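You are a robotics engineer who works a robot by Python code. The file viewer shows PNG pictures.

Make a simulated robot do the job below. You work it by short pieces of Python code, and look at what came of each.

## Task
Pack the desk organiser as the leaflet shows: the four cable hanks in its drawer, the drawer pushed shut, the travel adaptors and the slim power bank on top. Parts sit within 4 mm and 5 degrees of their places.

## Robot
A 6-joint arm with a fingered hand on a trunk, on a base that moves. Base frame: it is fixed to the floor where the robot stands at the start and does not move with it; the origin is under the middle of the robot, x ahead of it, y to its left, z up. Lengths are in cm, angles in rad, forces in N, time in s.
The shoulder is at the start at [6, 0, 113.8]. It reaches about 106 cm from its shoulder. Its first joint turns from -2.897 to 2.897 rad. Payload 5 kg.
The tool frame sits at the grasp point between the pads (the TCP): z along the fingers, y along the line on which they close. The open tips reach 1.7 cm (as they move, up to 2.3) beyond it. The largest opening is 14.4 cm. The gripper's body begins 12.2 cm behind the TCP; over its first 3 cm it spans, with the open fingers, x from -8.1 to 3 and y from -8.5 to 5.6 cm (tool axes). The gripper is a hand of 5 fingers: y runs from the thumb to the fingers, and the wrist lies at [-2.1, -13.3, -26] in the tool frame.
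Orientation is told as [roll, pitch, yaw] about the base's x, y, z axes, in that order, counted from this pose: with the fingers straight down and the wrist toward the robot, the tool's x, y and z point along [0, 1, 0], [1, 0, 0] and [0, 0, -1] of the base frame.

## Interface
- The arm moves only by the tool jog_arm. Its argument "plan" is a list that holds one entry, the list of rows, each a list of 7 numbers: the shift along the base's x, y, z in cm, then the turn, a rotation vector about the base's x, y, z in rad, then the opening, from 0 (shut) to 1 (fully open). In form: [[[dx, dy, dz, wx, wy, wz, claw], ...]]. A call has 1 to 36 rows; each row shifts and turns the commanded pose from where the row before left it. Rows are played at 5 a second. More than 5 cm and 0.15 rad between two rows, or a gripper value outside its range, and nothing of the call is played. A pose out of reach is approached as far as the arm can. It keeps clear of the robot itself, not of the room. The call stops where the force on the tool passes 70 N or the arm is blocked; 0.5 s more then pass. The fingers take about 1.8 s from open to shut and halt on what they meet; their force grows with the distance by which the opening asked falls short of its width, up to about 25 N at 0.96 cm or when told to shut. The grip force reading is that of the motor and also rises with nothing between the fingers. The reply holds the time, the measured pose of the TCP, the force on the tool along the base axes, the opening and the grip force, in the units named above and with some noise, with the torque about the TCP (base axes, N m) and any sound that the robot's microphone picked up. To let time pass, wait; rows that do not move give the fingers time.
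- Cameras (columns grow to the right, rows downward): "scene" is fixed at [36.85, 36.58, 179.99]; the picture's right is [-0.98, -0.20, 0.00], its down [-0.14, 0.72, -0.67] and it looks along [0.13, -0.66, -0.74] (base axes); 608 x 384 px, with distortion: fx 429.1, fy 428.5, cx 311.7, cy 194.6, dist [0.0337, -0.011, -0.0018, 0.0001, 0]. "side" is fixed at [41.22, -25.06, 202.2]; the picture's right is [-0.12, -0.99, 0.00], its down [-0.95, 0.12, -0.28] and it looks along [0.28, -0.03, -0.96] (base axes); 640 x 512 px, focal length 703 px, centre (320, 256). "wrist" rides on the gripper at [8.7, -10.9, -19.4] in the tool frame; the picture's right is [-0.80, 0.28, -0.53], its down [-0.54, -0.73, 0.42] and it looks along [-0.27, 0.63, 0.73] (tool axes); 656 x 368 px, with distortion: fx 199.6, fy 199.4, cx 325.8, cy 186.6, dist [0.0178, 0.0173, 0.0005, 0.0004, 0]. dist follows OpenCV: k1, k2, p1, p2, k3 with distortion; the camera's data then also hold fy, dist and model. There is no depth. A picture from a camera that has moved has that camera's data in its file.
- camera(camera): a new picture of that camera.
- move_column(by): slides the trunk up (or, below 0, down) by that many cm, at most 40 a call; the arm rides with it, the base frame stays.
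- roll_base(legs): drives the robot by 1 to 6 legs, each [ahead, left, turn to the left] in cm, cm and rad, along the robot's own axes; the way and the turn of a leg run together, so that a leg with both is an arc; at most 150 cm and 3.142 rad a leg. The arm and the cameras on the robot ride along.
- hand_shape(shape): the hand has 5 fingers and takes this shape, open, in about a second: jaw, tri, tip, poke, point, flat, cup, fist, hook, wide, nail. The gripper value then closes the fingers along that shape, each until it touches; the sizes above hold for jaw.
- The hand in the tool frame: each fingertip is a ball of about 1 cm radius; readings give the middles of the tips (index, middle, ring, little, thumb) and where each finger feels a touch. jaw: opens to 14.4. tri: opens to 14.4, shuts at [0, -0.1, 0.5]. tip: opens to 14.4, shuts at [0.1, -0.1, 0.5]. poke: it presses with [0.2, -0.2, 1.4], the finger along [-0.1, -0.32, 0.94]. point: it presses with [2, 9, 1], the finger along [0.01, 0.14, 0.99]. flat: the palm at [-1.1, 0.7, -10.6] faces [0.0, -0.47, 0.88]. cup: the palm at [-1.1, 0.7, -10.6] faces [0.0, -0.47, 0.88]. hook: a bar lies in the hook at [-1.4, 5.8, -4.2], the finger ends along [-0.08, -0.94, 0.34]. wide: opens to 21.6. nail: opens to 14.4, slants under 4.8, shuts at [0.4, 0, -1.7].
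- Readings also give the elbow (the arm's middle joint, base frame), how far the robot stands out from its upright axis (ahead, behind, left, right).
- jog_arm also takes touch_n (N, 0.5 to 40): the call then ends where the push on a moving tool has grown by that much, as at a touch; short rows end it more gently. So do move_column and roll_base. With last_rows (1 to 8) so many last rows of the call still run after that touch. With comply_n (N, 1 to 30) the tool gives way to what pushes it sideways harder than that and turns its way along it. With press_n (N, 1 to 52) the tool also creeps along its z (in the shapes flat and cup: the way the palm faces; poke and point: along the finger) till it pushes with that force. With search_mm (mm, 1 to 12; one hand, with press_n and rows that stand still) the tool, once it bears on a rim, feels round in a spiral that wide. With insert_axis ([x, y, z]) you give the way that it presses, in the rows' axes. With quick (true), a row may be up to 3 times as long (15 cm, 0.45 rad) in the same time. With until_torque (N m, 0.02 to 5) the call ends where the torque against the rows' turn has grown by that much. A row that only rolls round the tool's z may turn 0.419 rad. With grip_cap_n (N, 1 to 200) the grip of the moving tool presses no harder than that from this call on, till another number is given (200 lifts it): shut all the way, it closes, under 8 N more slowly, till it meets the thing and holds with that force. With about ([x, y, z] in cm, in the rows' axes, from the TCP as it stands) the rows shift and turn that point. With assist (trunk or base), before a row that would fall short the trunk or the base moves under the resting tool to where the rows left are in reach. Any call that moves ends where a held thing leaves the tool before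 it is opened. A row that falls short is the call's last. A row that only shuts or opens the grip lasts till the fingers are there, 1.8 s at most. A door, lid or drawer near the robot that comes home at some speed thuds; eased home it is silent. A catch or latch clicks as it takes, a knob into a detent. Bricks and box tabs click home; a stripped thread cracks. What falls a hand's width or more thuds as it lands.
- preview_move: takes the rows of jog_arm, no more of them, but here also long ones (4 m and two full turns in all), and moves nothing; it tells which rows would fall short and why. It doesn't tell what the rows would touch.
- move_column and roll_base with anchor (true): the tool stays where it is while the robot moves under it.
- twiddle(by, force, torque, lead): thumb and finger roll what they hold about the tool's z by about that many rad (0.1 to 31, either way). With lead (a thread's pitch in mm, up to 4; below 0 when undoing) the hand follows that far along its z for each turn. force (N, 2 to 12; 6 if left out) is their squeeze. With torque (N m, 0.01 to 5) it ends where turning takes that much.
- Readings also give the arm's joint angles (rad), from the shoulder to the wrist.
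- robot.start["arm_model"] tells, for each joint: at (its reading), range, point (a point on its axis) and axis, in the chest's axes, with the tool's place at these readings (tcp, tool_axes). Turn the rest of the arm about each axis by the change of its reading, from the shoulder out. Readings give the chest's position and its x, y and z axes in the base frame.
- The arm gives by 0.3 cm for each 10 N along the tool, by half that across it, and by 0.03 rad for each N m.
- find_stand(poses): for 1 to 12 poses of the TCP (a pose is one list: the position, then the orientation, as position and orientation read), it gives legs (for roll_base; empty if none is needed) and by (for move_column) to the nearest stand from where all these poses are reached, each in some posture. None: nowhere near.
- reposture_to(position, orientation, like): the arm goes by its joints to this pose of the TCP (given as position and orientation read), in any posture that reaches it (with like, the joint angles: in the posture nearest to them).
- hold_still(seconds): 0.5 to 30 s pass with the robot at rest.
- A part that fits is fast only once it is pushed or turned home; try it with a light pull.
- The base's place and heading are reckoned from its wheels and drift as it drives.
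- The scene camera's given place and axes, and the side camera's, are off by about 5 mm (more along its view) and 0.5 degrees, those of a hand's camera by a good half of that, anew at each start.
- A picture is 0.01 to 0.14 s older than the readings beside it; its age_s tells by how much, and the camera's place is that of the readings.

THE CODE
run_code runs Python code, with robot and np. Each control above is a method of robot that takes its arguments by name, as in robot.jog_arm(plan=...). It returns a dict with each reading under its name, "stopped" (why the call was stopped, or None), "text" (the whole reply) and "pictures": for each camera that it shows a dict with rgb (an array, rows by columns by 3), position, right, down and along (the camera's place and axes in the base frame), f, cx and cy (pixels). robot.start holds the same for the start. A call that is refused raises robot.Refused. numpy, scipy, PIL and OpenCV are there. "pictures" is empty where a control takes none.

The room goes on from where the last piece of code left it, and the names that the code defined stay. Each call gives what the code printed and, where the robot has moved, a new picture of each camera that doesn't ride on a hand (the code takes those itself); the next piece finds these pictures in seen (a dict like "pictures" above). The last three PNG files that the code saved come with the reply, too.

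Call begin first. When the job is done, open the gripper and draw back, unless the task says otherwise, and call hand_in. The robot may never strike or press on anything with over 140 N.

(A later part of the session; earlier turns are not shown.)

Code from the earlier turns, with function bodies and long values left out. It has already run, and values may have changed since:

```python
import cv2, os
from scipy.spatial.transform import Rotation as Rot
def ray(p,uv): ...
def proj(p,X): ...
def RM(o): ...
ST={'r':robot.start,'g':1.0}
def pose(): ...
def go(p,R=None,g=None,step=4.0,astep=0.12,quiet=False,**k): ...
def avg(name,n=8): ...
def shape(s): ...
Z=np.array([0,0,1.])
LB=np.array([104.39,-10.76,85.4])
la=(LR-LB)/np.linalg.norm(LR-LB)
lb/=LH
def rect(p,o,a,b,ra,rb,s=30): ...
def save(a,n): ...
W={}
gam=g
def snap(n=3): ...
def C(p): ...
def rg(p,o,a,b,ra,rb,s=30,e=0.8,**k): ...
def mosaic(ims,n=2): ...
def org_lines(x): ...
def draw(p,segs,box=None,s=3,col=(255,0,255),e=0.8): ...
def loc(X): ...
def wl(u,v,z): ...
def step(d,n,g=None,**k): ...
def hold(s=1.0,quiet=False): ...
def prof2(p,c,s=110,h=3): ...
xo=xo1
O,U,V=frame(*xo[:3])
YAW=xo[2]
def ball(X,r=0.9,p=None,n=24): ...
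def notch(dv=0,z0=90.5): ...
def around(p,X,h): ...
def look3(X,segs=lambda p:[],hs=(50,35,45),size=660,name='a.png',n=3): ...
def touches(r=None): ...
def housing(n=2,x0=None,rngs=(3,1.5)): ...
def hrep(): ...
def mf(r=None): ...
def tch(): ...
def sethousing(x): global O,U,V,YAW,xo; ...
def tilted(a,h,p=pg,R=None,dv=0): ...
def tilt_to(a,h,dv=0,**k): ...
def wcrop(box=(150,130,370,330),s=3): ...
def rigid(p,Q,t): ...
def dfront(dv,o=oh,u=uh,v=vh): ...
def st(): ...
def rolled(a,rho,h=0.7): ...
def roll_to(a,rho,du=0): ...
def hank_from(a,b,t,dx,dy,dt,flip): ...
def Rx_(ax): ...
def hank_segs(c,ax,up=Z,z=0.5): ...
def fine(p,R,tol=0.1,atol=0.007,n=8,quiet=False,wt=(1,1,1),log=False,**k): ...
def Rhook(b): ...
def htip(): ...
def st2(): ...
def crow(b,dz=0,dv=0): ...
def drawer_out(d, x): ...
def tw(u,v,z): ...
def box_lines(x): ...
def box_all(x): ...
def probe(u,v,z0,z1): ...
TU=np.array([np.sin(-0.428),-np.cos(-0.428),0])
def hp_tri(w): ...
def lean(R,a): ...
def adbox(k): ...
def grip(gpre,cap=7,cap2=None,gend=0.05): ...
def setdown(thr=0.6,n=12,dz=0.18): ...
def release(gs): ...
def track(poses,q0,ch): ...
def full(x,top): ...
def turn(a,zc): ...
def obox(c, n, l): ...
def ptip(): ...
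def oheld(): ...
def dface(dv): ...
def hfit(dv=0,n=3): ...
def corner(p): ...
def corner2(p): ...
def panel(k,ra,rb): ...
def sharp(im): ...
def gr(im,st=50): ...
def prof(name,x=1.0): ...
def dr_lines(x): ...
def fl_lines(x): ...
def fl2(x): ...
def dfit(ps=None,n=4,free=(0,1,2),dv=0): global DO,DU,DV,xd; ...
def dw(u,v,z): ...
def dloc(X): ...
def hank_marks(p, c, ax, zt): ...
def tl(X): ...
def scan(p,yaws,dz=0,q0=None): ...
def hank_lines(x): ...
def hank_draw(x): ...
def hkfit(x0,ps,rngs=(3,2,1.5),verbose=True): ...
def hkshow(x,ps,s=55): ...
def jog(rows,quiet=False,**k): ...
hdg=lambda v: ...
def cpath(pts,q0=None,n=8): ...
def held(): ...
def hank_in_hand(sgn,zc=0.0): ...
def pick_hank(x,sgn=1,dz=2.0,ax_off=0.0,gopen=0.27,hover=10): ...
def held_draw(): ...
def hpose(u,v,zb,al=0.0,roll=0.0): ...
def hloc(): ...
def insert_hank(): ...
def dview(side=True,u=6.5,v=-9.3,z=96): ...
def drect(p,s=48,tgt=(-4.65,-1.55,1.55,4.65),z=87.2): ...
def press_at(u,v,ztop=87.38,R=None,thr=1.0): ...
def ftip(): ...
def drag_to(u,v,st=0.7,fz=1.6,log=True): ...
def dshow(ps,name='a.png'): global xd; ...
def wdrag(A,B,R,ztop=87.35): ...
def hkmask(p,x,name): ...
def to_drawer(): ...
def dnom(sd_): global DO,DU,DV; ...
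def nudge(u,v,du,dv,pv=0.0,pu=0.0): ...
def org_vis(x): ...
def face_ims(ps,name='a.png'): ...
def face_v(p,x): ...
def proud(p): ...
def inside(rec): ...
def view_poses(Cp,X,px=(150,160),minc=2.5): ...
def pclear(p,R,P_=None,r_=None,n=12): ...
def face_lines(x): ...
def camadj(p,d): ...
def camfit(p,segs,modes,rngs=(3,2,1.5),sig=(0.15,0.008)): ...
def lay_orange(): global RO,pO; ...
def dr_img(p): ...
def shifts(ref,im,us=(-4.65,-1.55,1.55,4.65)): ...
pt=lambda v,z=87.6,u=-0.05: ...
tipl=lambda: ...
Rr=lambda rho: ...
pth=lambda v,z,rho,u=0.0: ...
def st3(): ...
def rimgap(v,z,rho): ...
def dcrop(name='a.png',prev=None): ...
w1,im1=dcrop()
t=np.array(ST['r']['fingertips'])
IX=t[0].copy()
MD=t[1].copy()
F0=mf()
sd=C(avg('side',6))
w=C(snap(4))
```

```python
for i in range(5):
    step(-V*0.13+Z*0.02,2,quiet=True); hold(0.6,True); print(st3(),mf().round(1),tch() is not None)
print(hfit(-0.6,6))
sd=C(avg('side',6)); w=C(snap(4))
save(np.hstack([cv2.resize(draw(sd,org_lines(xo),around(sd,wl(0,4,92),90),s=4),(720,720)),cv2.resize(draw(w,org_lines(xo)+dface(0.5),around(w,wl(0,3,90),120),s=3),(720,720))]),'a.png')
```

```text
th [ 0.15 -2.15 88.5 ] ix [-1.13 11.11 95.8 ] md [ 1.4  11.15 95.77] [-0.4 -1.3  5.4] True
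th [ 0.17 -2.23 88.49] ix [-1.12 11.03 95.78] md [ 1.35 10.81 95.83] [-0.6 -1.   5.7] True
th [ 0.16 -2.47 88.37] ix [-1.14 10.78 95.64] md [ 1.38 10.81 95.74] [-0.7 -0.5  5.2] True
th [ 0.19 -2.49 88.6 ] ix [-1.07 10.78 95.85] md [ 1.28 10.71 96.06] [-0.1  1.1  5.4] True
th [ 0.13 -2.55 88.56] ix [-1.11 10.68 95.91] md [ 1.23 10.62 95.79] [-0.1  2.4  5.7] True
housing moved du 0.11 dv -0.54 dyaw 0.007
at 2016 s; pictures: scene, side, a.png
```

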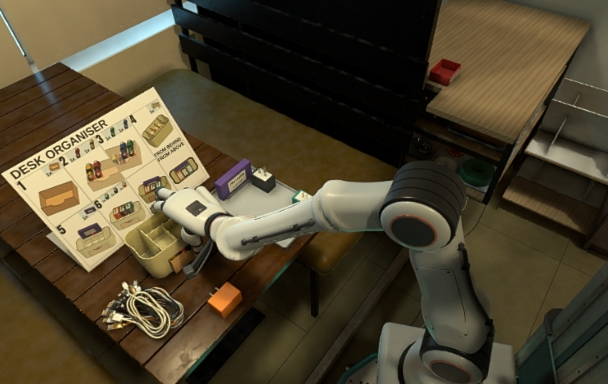

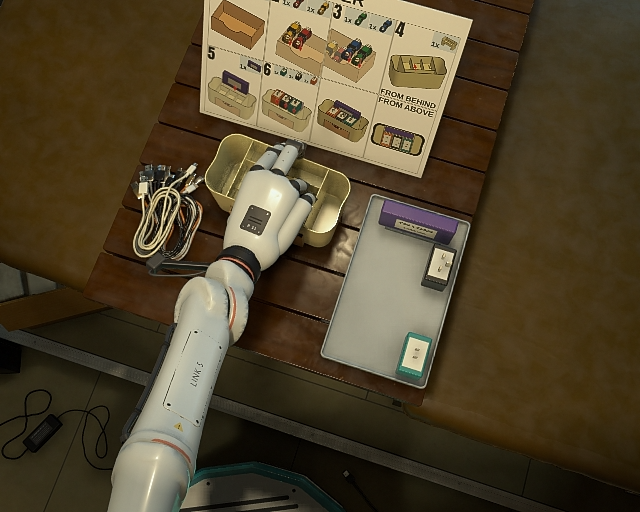

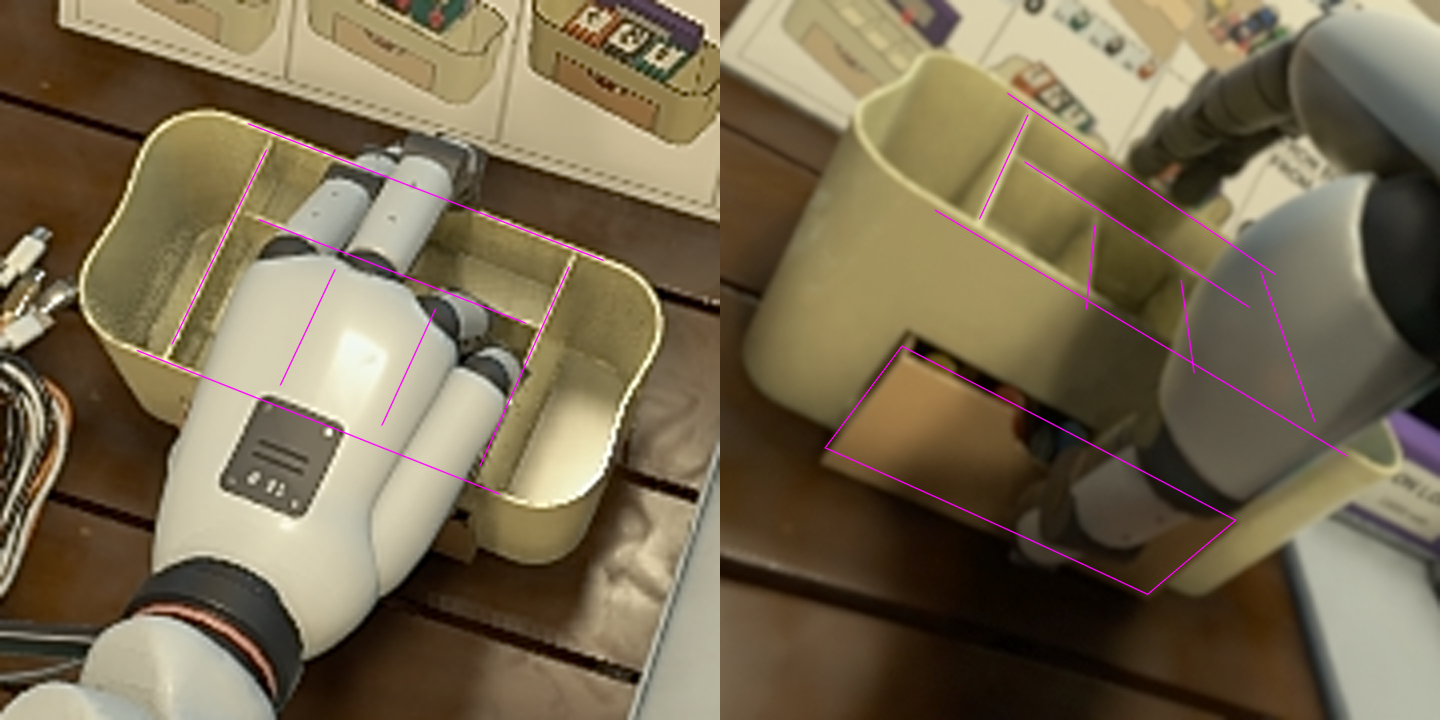

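```python
step(V*0.08+Z*0.15,2,quiet=True); step(Z*0.6,4,quiet=True); hold(1,True); print(st3(),mf().round(1),tch()); print(hfit(0,6))
t=np.array(ST['r']['fingertips']); print(t); TH=t[4].copy(); IX=t[0].copy(); MD=t[1].copy()
go(pth(-2.1,88.45,0.56),Rr(0.56),step=0.15,astep=0.01,quiet=True); hold(1,True); F0=mf(); print(st3(),F0,tch())
for v in [-1.8,-1.6,-1.45,-1.3]:
    go(pth(v,88.45,0.56),Rr(0.56),step=0.1,quiet=True); hold(0.7,True); print(st3(),(mf()-F0).round(1),tch(),hfit())
w2,im2=dcrop(prev=im1)
```

```text
th [ 0.14 -2.13 89.13] ix [-1.07 11.24 96.25] md [ 1.39 11.13 96.32] [-0.2 -0.2  0.1] None
housing moved du -0.01 dv -0.04 dyaw -0.001
[[ 1.23  7.52  0.64]
 [-1.23  7.46  0.52]
 [-3.5  -0.97 -7.88]
 [-5.2  -1.02 -8.83]
 [-0.01 -7.63  0.43]]
th [-0.1  -2.15 88.48] ix [-1.33 10.84 96.29] md [ 1.13 10.72 96.36] [ 0.03 -0.11  0.17] None
th [ 0.01 -1.74 88.39] ix [-1.17 11.2  96.28] md [ 1.29 11.08 96.33] [ 0.4  0.1 -0.1] None housing moved du -0.00 dv 0.01 dyaw -0.000
th [ 0.09 -1.54 88.43] ix [-1.25 11.39 96.31] md [ 1.21 11.29 96.38] [-0.2 -0.3 -0.1] None housing moved du -0.00 dv -0.03 dyaw -0.001
th [ 0.09 -1.66 88.46] ix [-1.18 11.27 96.35] md [ 1.28 11.15 96.43] [ 0.1  0.1 -0.4] None housing moved du -0.00 dv 0.01 dyaw -0.000
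th [-0.03 -1.18 88.31] ix [-1.25 11.7  96.23] md [ 1.21 11.58 96.3 ] [-0.  -0.5  0.1] touch: [-, -, -, -, [-0.02, -6.81, 1.02]] housing moved du 0.01 dv 0.01 dyaw 0.001
at 2030 s; pictures: scene, side, a.png
```

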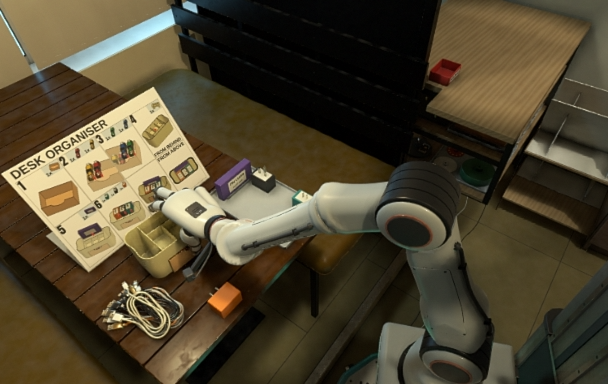

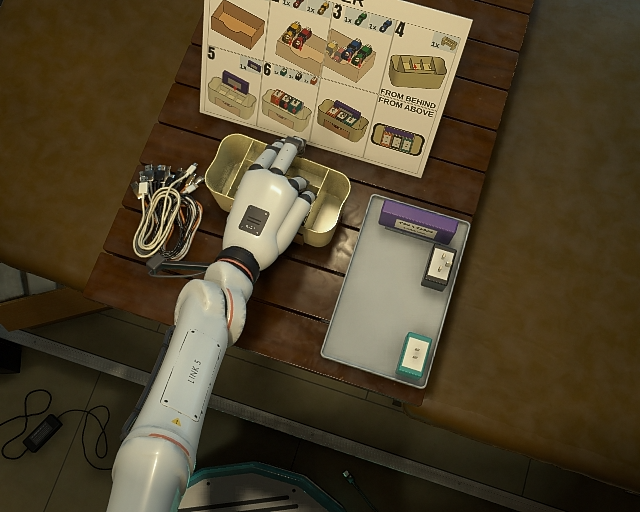

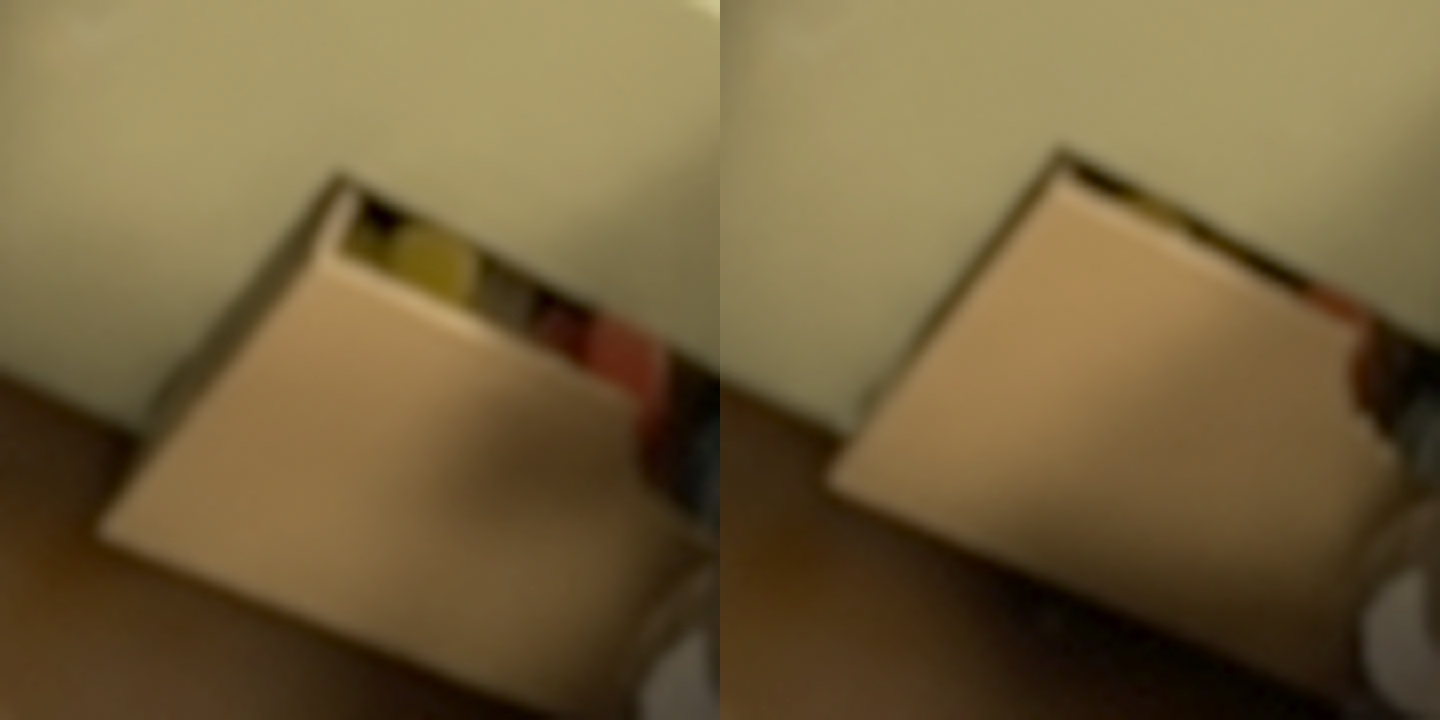

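```python
for rho in np.arange(0.54,0.33,-0.02):
    go(pth(-1.3,88.45,rho),Rr(rho),step=0.15,astep=0.007,quiet=True); hold(0.7,True); f=mf()-F0; print('%.2f'%rho,st3(),f.round(1),tch())
    T_=tch()
    if (T_ and not T_.startswith('touch: [-, -')) or np.linalg.norm(f)>1.5: break
print(hfit()); w3,im3=dcrop(prev=im2)
```

```text
0.54 th [ 0.07 -1.36 88.54] ix [-1.11 11.78 96.14] md [ 1.35 11.65 96.2 ] [-0.   0.1 -0.1] None
0.52 th [-0.03 -1.36 88.61] ix [-1.37 11.93 95.93] md [ 1.09 11.83 96.  ] [-0.4  0.2 -0.1] None
0.50 th [ 0.24 -1.31 88.47] ix [-1.02 12.14 95.5 ] md [ 1.44 12.02 95.59] [ 0.2  0.2 -0.5] None
0.48 th [-0.18 -1.28 88.35] ix [-1.36 12.32 95.15] md [ 1.1  12.21 95.22] [ 0.2  0.3 -0.2] None
0.46 th [-0.13 -1.2  88.33] ix [-1.32 12.48 94.98] md [ 1.14 12.37 95.05] [-0.5  0.  -0. ] None
0.44 th [-0.02 -1.51 88.24] ix [-1.24 12.13 94.71] md [ 1.19 12.2  94.69] [-0.2  0.9  0. ] touch: [[1.27, 6.51, -0.29], -, -, -, -]
housing moved du 0.04 dv -0.02 dyaw 0.005
at 2040 s; pictures: scene, side, a.png
```

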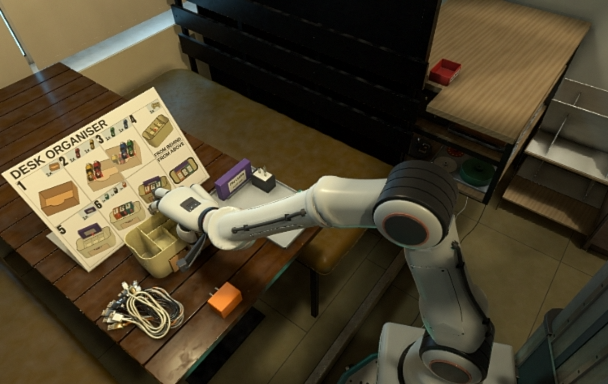

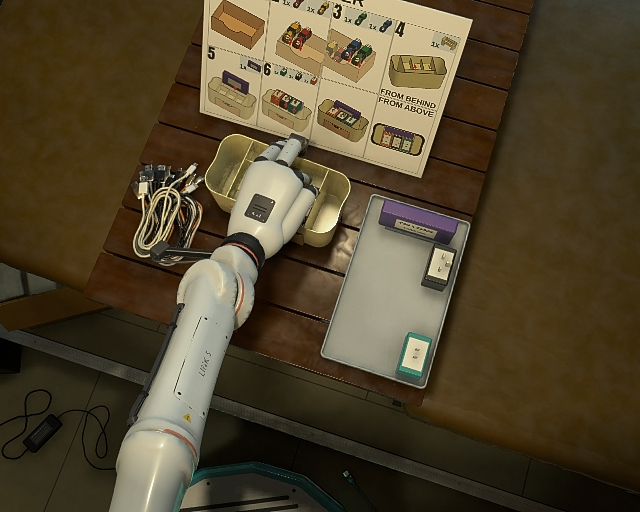

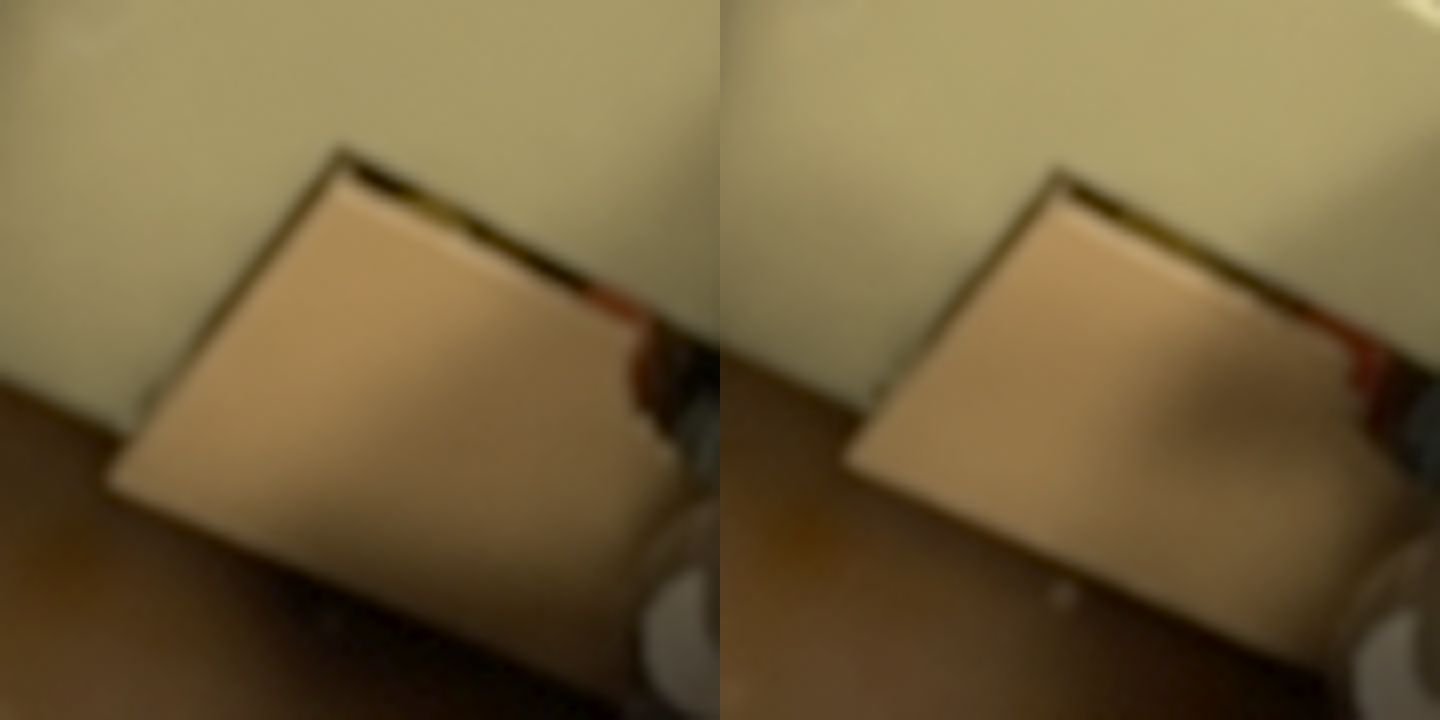

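```python
go(pth(-1.4,88.45,0.42),Rr(0.42),step=0.1,astep=0.007,quiet=True); hold(0.7,True); print(st3(),(mf()-F0).round(1),tch())
Pc=wl(0,11.0,94.75)
def rollc(d,n=2):
    a=Pc-pose()[0]
    jog([[0,0,0,*(U*d/n),ST['g']]]*n,about=[float(v) for v in a],quiet=True); hold(0.7,True)
    print('%.3f'%(Rot.from_matrix(pose()[1]@Rr(0).T).as_rotvec()@U),st3(),(mf()-F0).round(1),tch(),'gf',ST['r']['grip_force'])
ims=[]
for i in range(5):
    rollc(0.015)
    ims.append(cv2.resize(dcrop('t.png')[1],(480,480)))
print(hfit()); save(mosaic(ims,3),'a.png')
```

```text
th [-0.   -1.35 88.47] ix [-1.29 12.58 94.46] md [ 1.29 12.53 94.53] [ 0.   0.2 -0.3] None
0.428 th [-0.04 -1.4  88.29] ix [-1.33 12.45 94.46] md [ 1.25 12.4  94.54] [-0.2 -0.2 -0.2] None gf 0.1
0.446 th [-0.07 -1.29 88.27] ix [-1.43 12.47 94.56] md [ 1.15 12.42 94.65] [ 0.  -0.5 -0.4] touch: [-, -, -, -, [0.0, -6.66, 0.77]] gf 0.1
0.461 th [ 0.08 -1.2  87.97] ix [-1.32 12.42 94.49] md [ 1.26 12.37 94.57] [-0.1 -0.4  0.3] touch: [-, -, -, -, [-0.02, -6.66, 0.92]] gf 0.1
0.467 th [-0.05 -1.03 87.86] ix [-1.32 12.55 94.55] md [ 1.13 12.45 94.57] [-0.2 -0.3  0.7] touch: [[1.22, 6.44, -0.39], -, -, -, [0.04, -6.74, 0.9]] gf 0.1
0.487 th [-0.05 -0.86 87.7 ] ix [-1.16 12.61 94.58] md [ 1.22 12.52 94.63] [-0.4  0.4  0.5] touch: [[1.22, 6.5, -0.41], -, -, -, -] gf 0.1
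housing moved du 0.00 dv 0.11 dyaw -0.002
at 2054 s; pictures: scene, side, t.png, a.png
```

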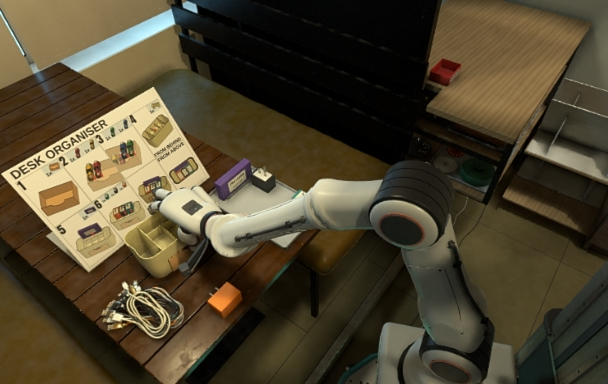

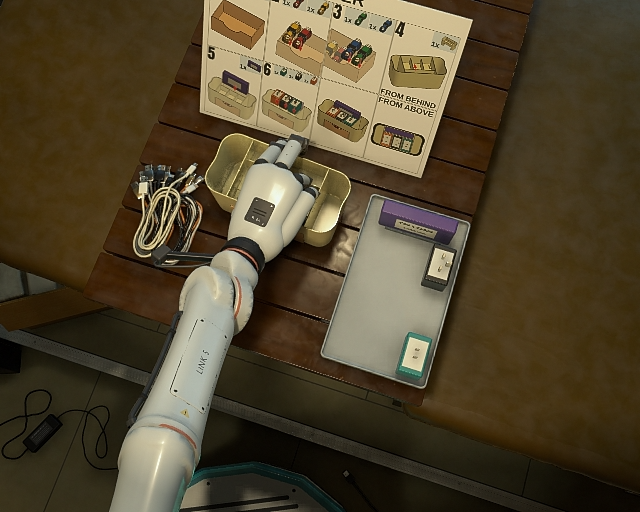

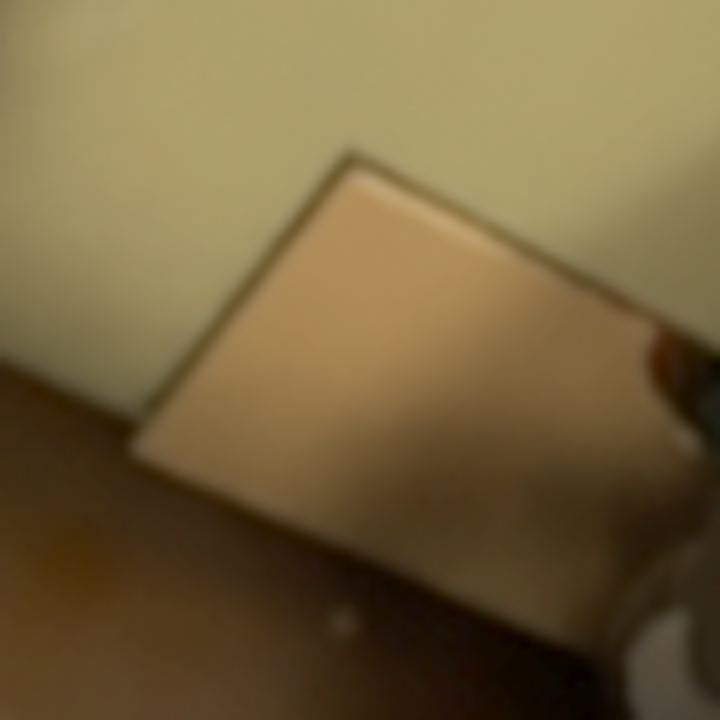

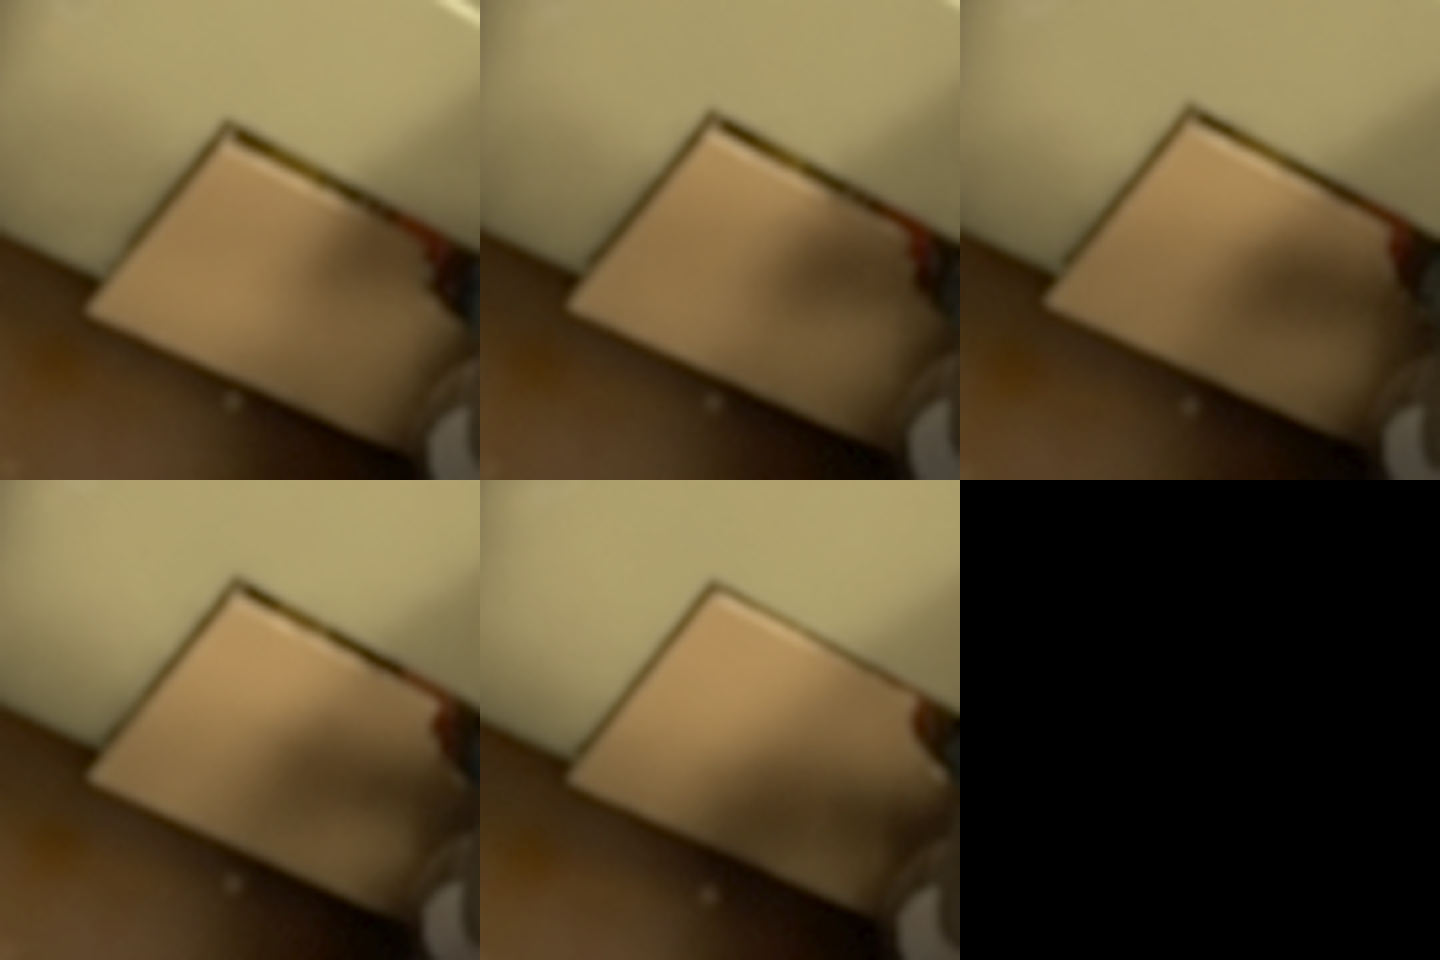

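```python
Pc=wl(0,11.0,94.75)
rollc(0.02,3); im4=dcrop('t.png',prev=im3)[1]
step(V*0.0+Z*0.0,1,quiet=True)
rollc(-0.05,4); step(V*0.15,1,quiet=True); jog([[0,0,0,0,0,0,0.94]],quiet=True); jog([[0,0,0,0,0,0,1.0]],quiet=True); hold(0.7,True); print(st3(),tch())
step(Z*13,8,quiet=True); go(wl(0,-18,106),RM([0,0,YAW]),quiet=True); hold(0.5,True)
print(hfit(n=6)); sd=C(avg('side',8)); print(proud(sd), face_v(sd,xo))
print(list(W.keys()))
```

```text
0.508 th [-0.02 -0.83 87.3 ] ix [-1.26 12.45 94.57] md [ 1.16 12.38 94.58] [-0.4  0.8  0.3] touch: [[1.3, 6.48, -0.42], -, -, -, [0.01, -6.77, 0.91]] gf 0.2
0.461 th [-0.04 -1.21 87.95] ix [-1.3  12.48 94.47] md [ 1.14 12.33 94.6 ] [ 0.1  0.8 -0.1] None gf 0.1
th [-0.02 -1.62 87.86] ix [-1.17 13.28 95.05] md [ 1.19 13.33 94.97] None
housing moved du -0.01 dv 0.01 dyaw -0.000
([np.float64(0.16), np.float64(0.32)], np.float64(0.08)) [np.float64(0.06), np.float64(0.16)]
['l1', 'l2', 'l4', 'l5', 'n0', 'n1', 'pn', 'pt', 'pp', 'd0', 'd1', 'sc_open', 'dv', 'packed', 'nearly', 'shut1', 'shut2']
at 2067 s; pictures: scene, side, t.png
```

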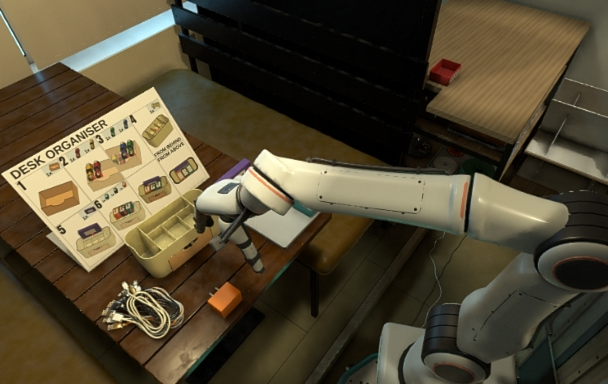

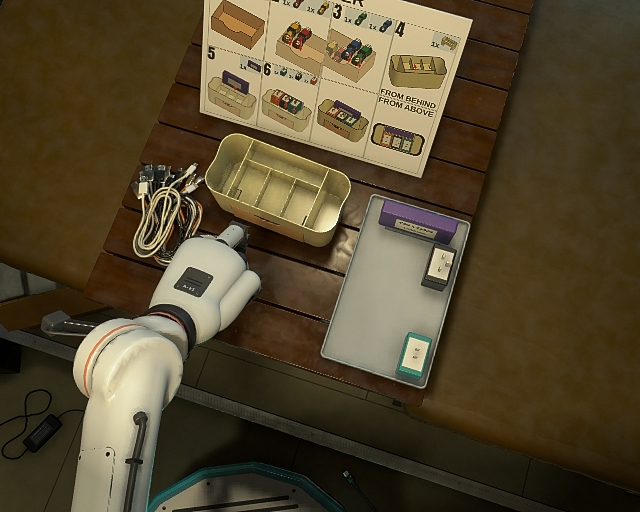

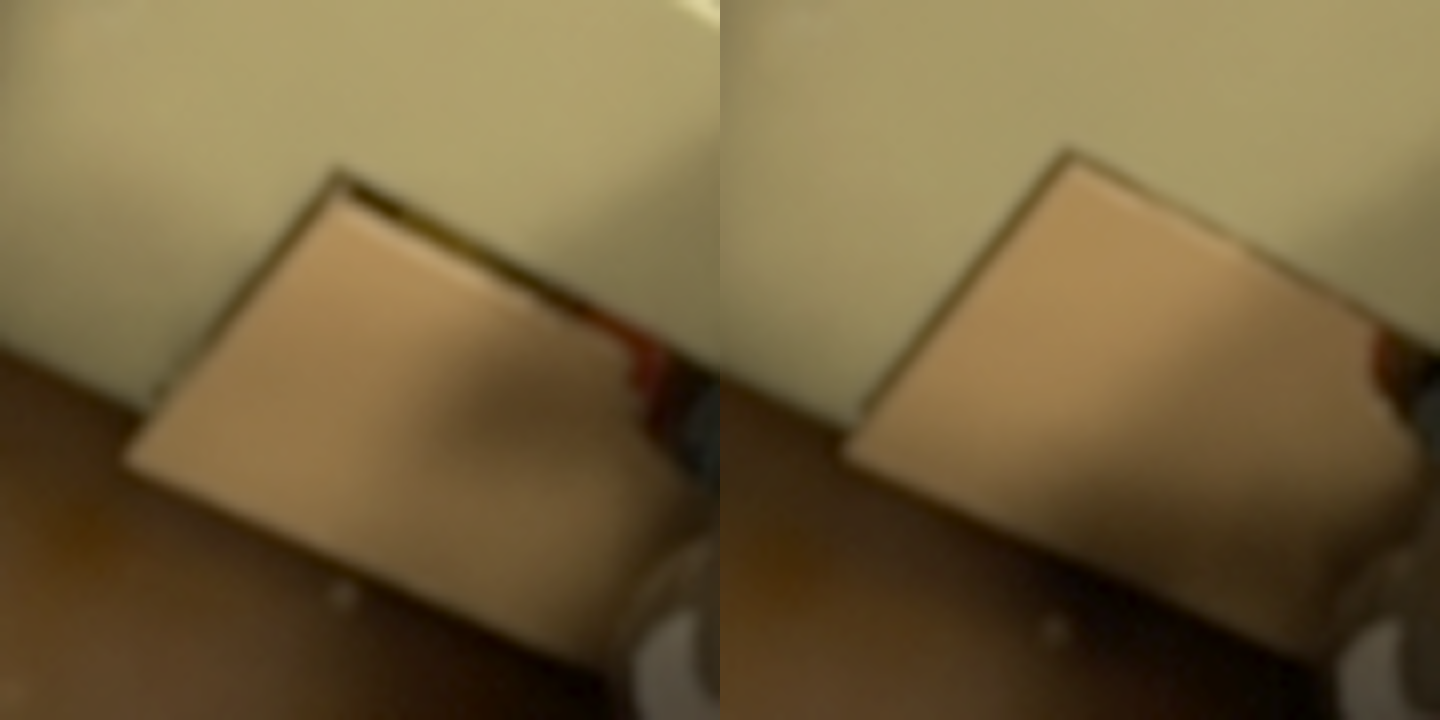

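```python
shape('point'); Ry=RM([0,0,YAW]); jog([[0,0,0,0,0,0,1.0]]*2,quiet=True); hold(0.5,True); print(ST['r']['fingertips'][0])
go(pt(-2.5,100),Ry,quiet=True); go(pt(-2.5,89),Ry,step=2.5,quiet=True); go(pt(-1.6),Ry,step=0.6,quiet=True); fine(pt(-1.3),Ry,n=4); hold(1.0,True); F0=mf()
for i in range(8):
    step(V*0.12,2,quiet=True); hold(0.6,True); pr=proud(C(avg('side',5))); print(tipl(),(mf()-F0).round(1),tch(),pr)
    if pr[1]<-0.04 or tipl()[1]>-0.55: break
step(-V*3,4,quiet=True); step(Z*13,5,quiet=True); go(wl(0,-18,104),Ry,quiet=True); hold(0.5,True)
print(hfit(n=6)); sd=C(avg('side',8)); print(proud(sd), face_v(sd,xo))
```

```text
[1.94, 8.79, 0.02]
fine: err [ 0.   -0.04  0.02] [-0.001, -0.002, -0.002] it 2
[-0.27 -1.2  87.7 ] [ 0.2  0.2 -0.4] None ([np.float64(0.16), np.float64(0.32)], np.float64(0.08))
[-0.01 -1.01 87.66] [ 0.2  0.2 -0.4] None ([np.float64(0.16), np.float64(0.32)], np.float64(0.08))
[-0.11 -0.82 87.46] [-0.2  0.2 -0.4] None ([np.float64(0.16), np.float64(0.32)], np.float64(0.08))
[ 0.   -0.76 87.45] [-0.1  0.1 -0.3] None ([np.float64(0.18), np.float64(0.32)], np.float64(0.06))
[-0.1  -0.58 87.67] [-0.2 -0.1 -0.4] touch: [[1.44, 9.9, -0.37], -, -, -, -] ([np.float64(0.36), np.float64(0.32)], np.float64(-0.12))
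housing moved du 0.00 dv 0.00 dyaw 0.000
([np.float64(0.36), np.float64(0.3)], np.float64(-0.14)) [np.float64(0.24), np.float64(0.34)]
at 2085 s; pictures: scene, side
```

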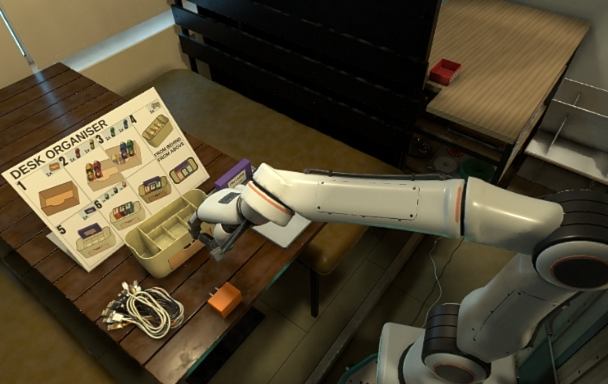

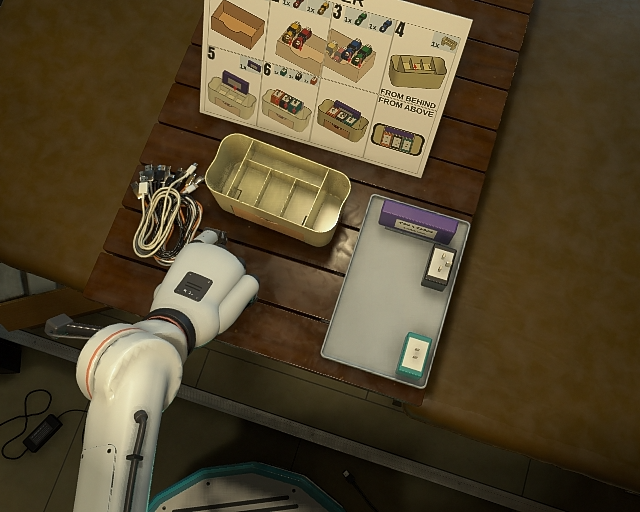

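```python
print(LB,la,lb)
ims=[]
for k in ['l4','l5']:
    p=C(W[k]); print(k,p['position'], (p['position']-LB)@la,(p['position']-LB)@lb,(p['position']-LB)@np.cross(la,lb))
    ims.append(rg(p,LB,la,lb,(-22,22),(0,16),32))
save(np.vstack(ims),'a.png')
```

```text
[104.39 -10.76  85.4 ] [-0.43 -0.9   0.  ] [ 0.44 -0.21  0.87]
l4 [ 90.09 -31.64 112.58] 24.989641481392248 21.76327199812961 16.755846444522028
l5 [ 85.73 -28.13 106.05] 23.681675034720204 13.405462877807578 18.31585422277694
at 2085 s; pictures: a.png
```

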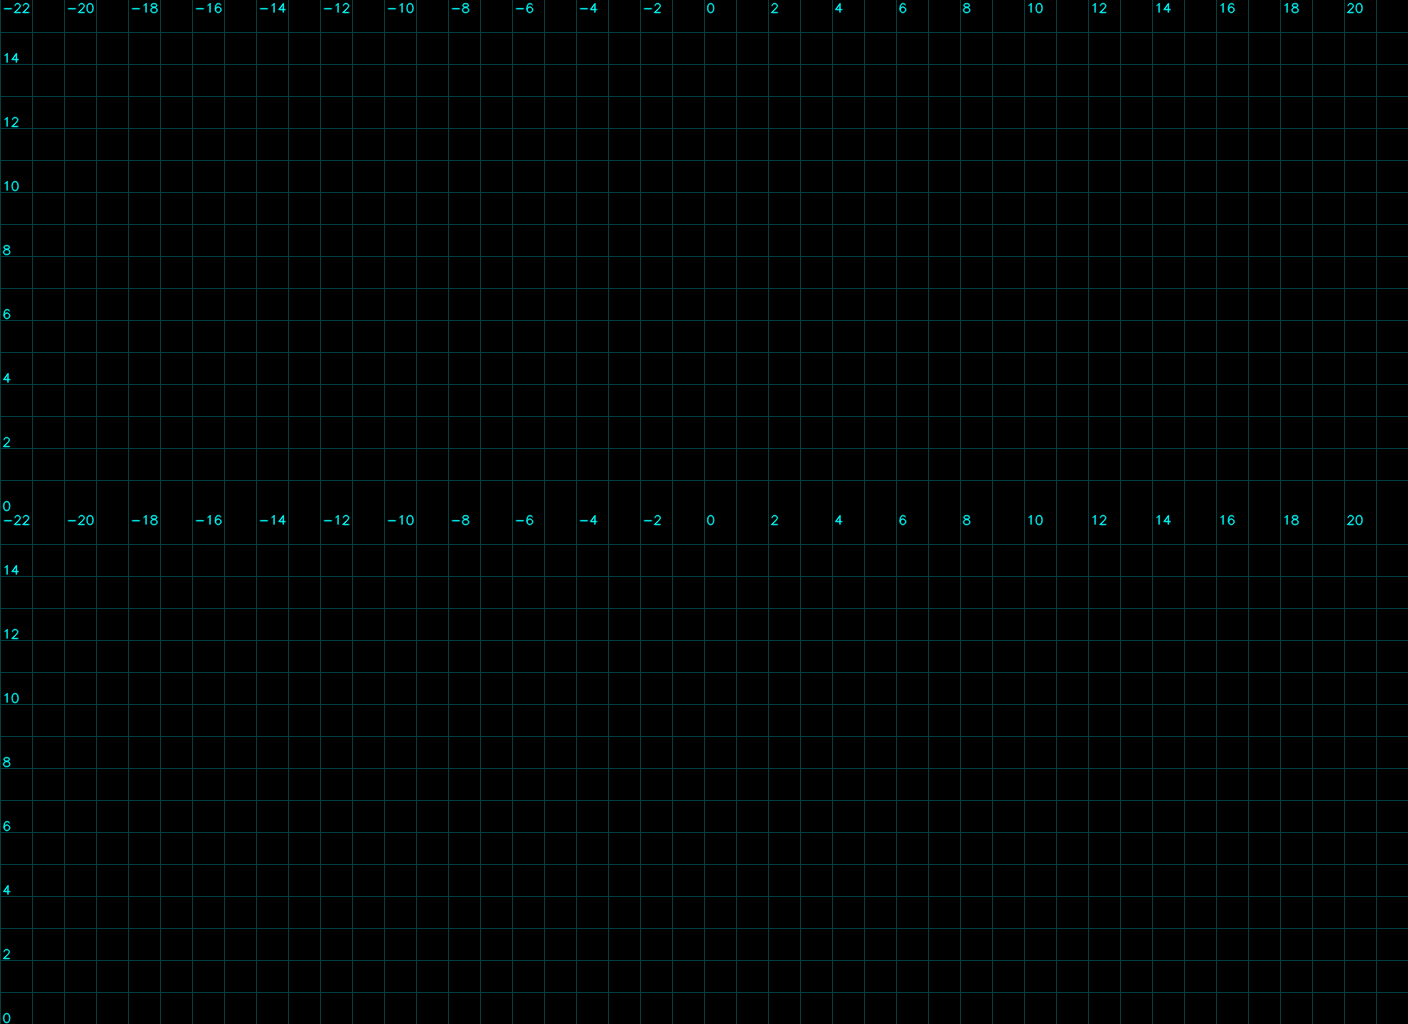

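```python
save(mosaic([W[k]['rgb'] for k in ['l1','l2','l4','l5']]),'a.png')
print(proj(C(W['l4']),LB+la*25+lb*10), la@la, lb@lb)
```

```text
[[-18894.24  -1454.48]] 0.9999999999999998 0.9999999999999999
at 2085 s; pictures: a.png
```

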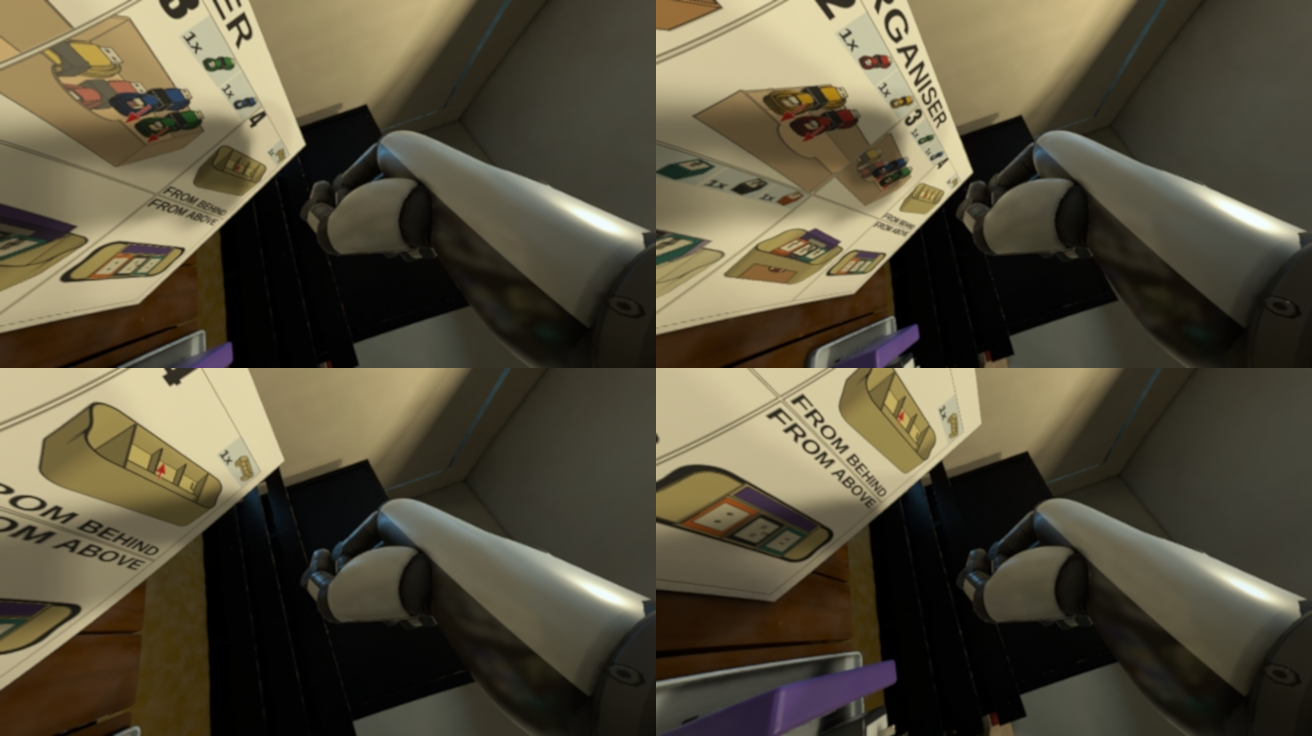

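```python
ln=np.cross(la,lb)
def onl(p,uv):
    o,v=ray(p,uv); X=o+v*((LB-o)@ln)/(v@ln); return np.round([(X-LB)@la,(X-LB)@lb],1)
p=C(W['l5']); c=onl(p,(85,150)); print(c)
im1_=rg(p,LB,la,lb,(c[0]-6,c[0]+6),(c[1]-3.5,c[1]+3.5),110,e=0.8)
sc=C(avg('scene',10)); sd=C(avg('side',10))
im2_=gam(rect(sd,LB,la,lb,(c[0]-36,c[0]+8),(0,14),30),0.9)
print(im1_.shape,im2_.shape)
save(np.vstack([im1_[:,:1320],im2_[:,:1320]]),'a.png')
```

```text
[33.8  7. ]
(770, 1320, 3) (420, 1320, 3)
at 2085 s; pictures: a.png
```

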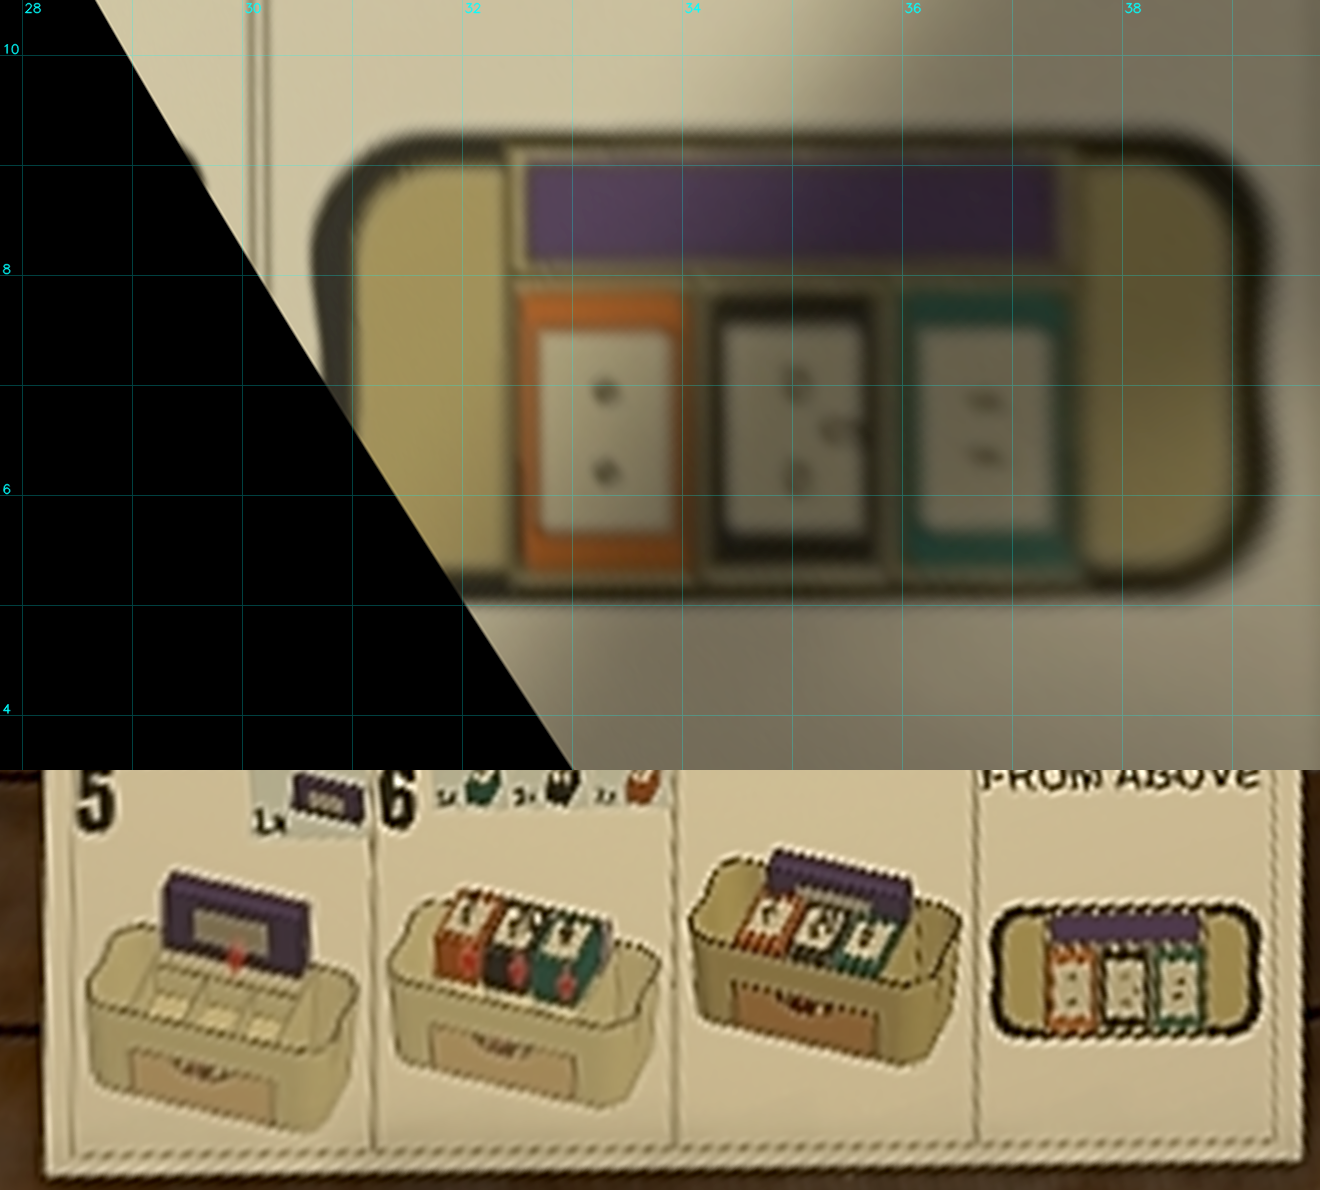

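```python
shape('tri'); jog([[0,0,0,0,0,0,0.32]],quiet=True); 
Rt=RM([0,0,-0.428]); pv=tw(3.5,19,101)
cpath([(pose()[0]+Z*3,pose()[1]),(tw(3.5,10,106),Rt),(pv,Rt),(tw(3.5,22.6,91.8),Rt)])
go(pose()[0]+Z*2,quiet=True); go(tw(3.5,8,106),Rt,quiet=True); hold(0.5,True)
sc=C(avg('scene',8)); wA=C(snap(4))
go(pv,Rt,quiet=True); wB=C(snap(4))
def pb_lines(x):
    # centre x,y, yaw of long axis, half long, half thick, ztop, zbot
    a=np.array([np.cos(x[2]),np.sin(x[2]),0]);b=np.cross(Z,a);c=np.array([x[0],x[1],0.])
    P_=lambda i,j,z:c+a*x[3]*i+b*x[4]*j+z*Z; z=x[5]; k=0.9
    return [(P_(-k,1,z),P_(k,1,z)),(P_(-k,-1,z),P_(k,-1,z)),(P_(1,-.7,z),P_(1,.7,z)),(P_(-1,-.7,z),P_(-1,.7,z))]+[(P_(i,j,z),P_(i,j,x[6])) for i in(-1,1) for j in(-1,1)]
c=tw(3.5,22.65,0); xp=np.array([c[0],c[1],np.arctan2(TU[1],TU[0]),6.35,1.17,92.5,85.3])
X=tw(3.5,22.6,90)
save(mosaic([cv2.resize(draw(p,pb_lines(xp),around(p,X,h),s=700/(2*h),e=0.6),(700,700)) for p,h in [(sd,55),(sc,35),(wA,60),(wB,80)]]),'a.png')
```

```text
[ 0.12 -0.3   0.    2.03 -0.58  0.96  0.29] min|q5| 0.88 err 0.00 jump 0.01
   [ 0.77  0.12  0.    1.63  0.04  0.93 -0.72] min|q5| 0.85 err 0.00 jump 0.14
   [ 0.71  0.38  0.    1.41  0.03  0.86 -0.65] min|q5| 0.85 err 0.00 jump 0.14
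   [ 0.7   0.54  0.    1.4   0.12  0.68 -0.64] min|q5| 0.68 err 0.00 jump 0.14
at 2097 s; pictures: scene, side, a.png
```

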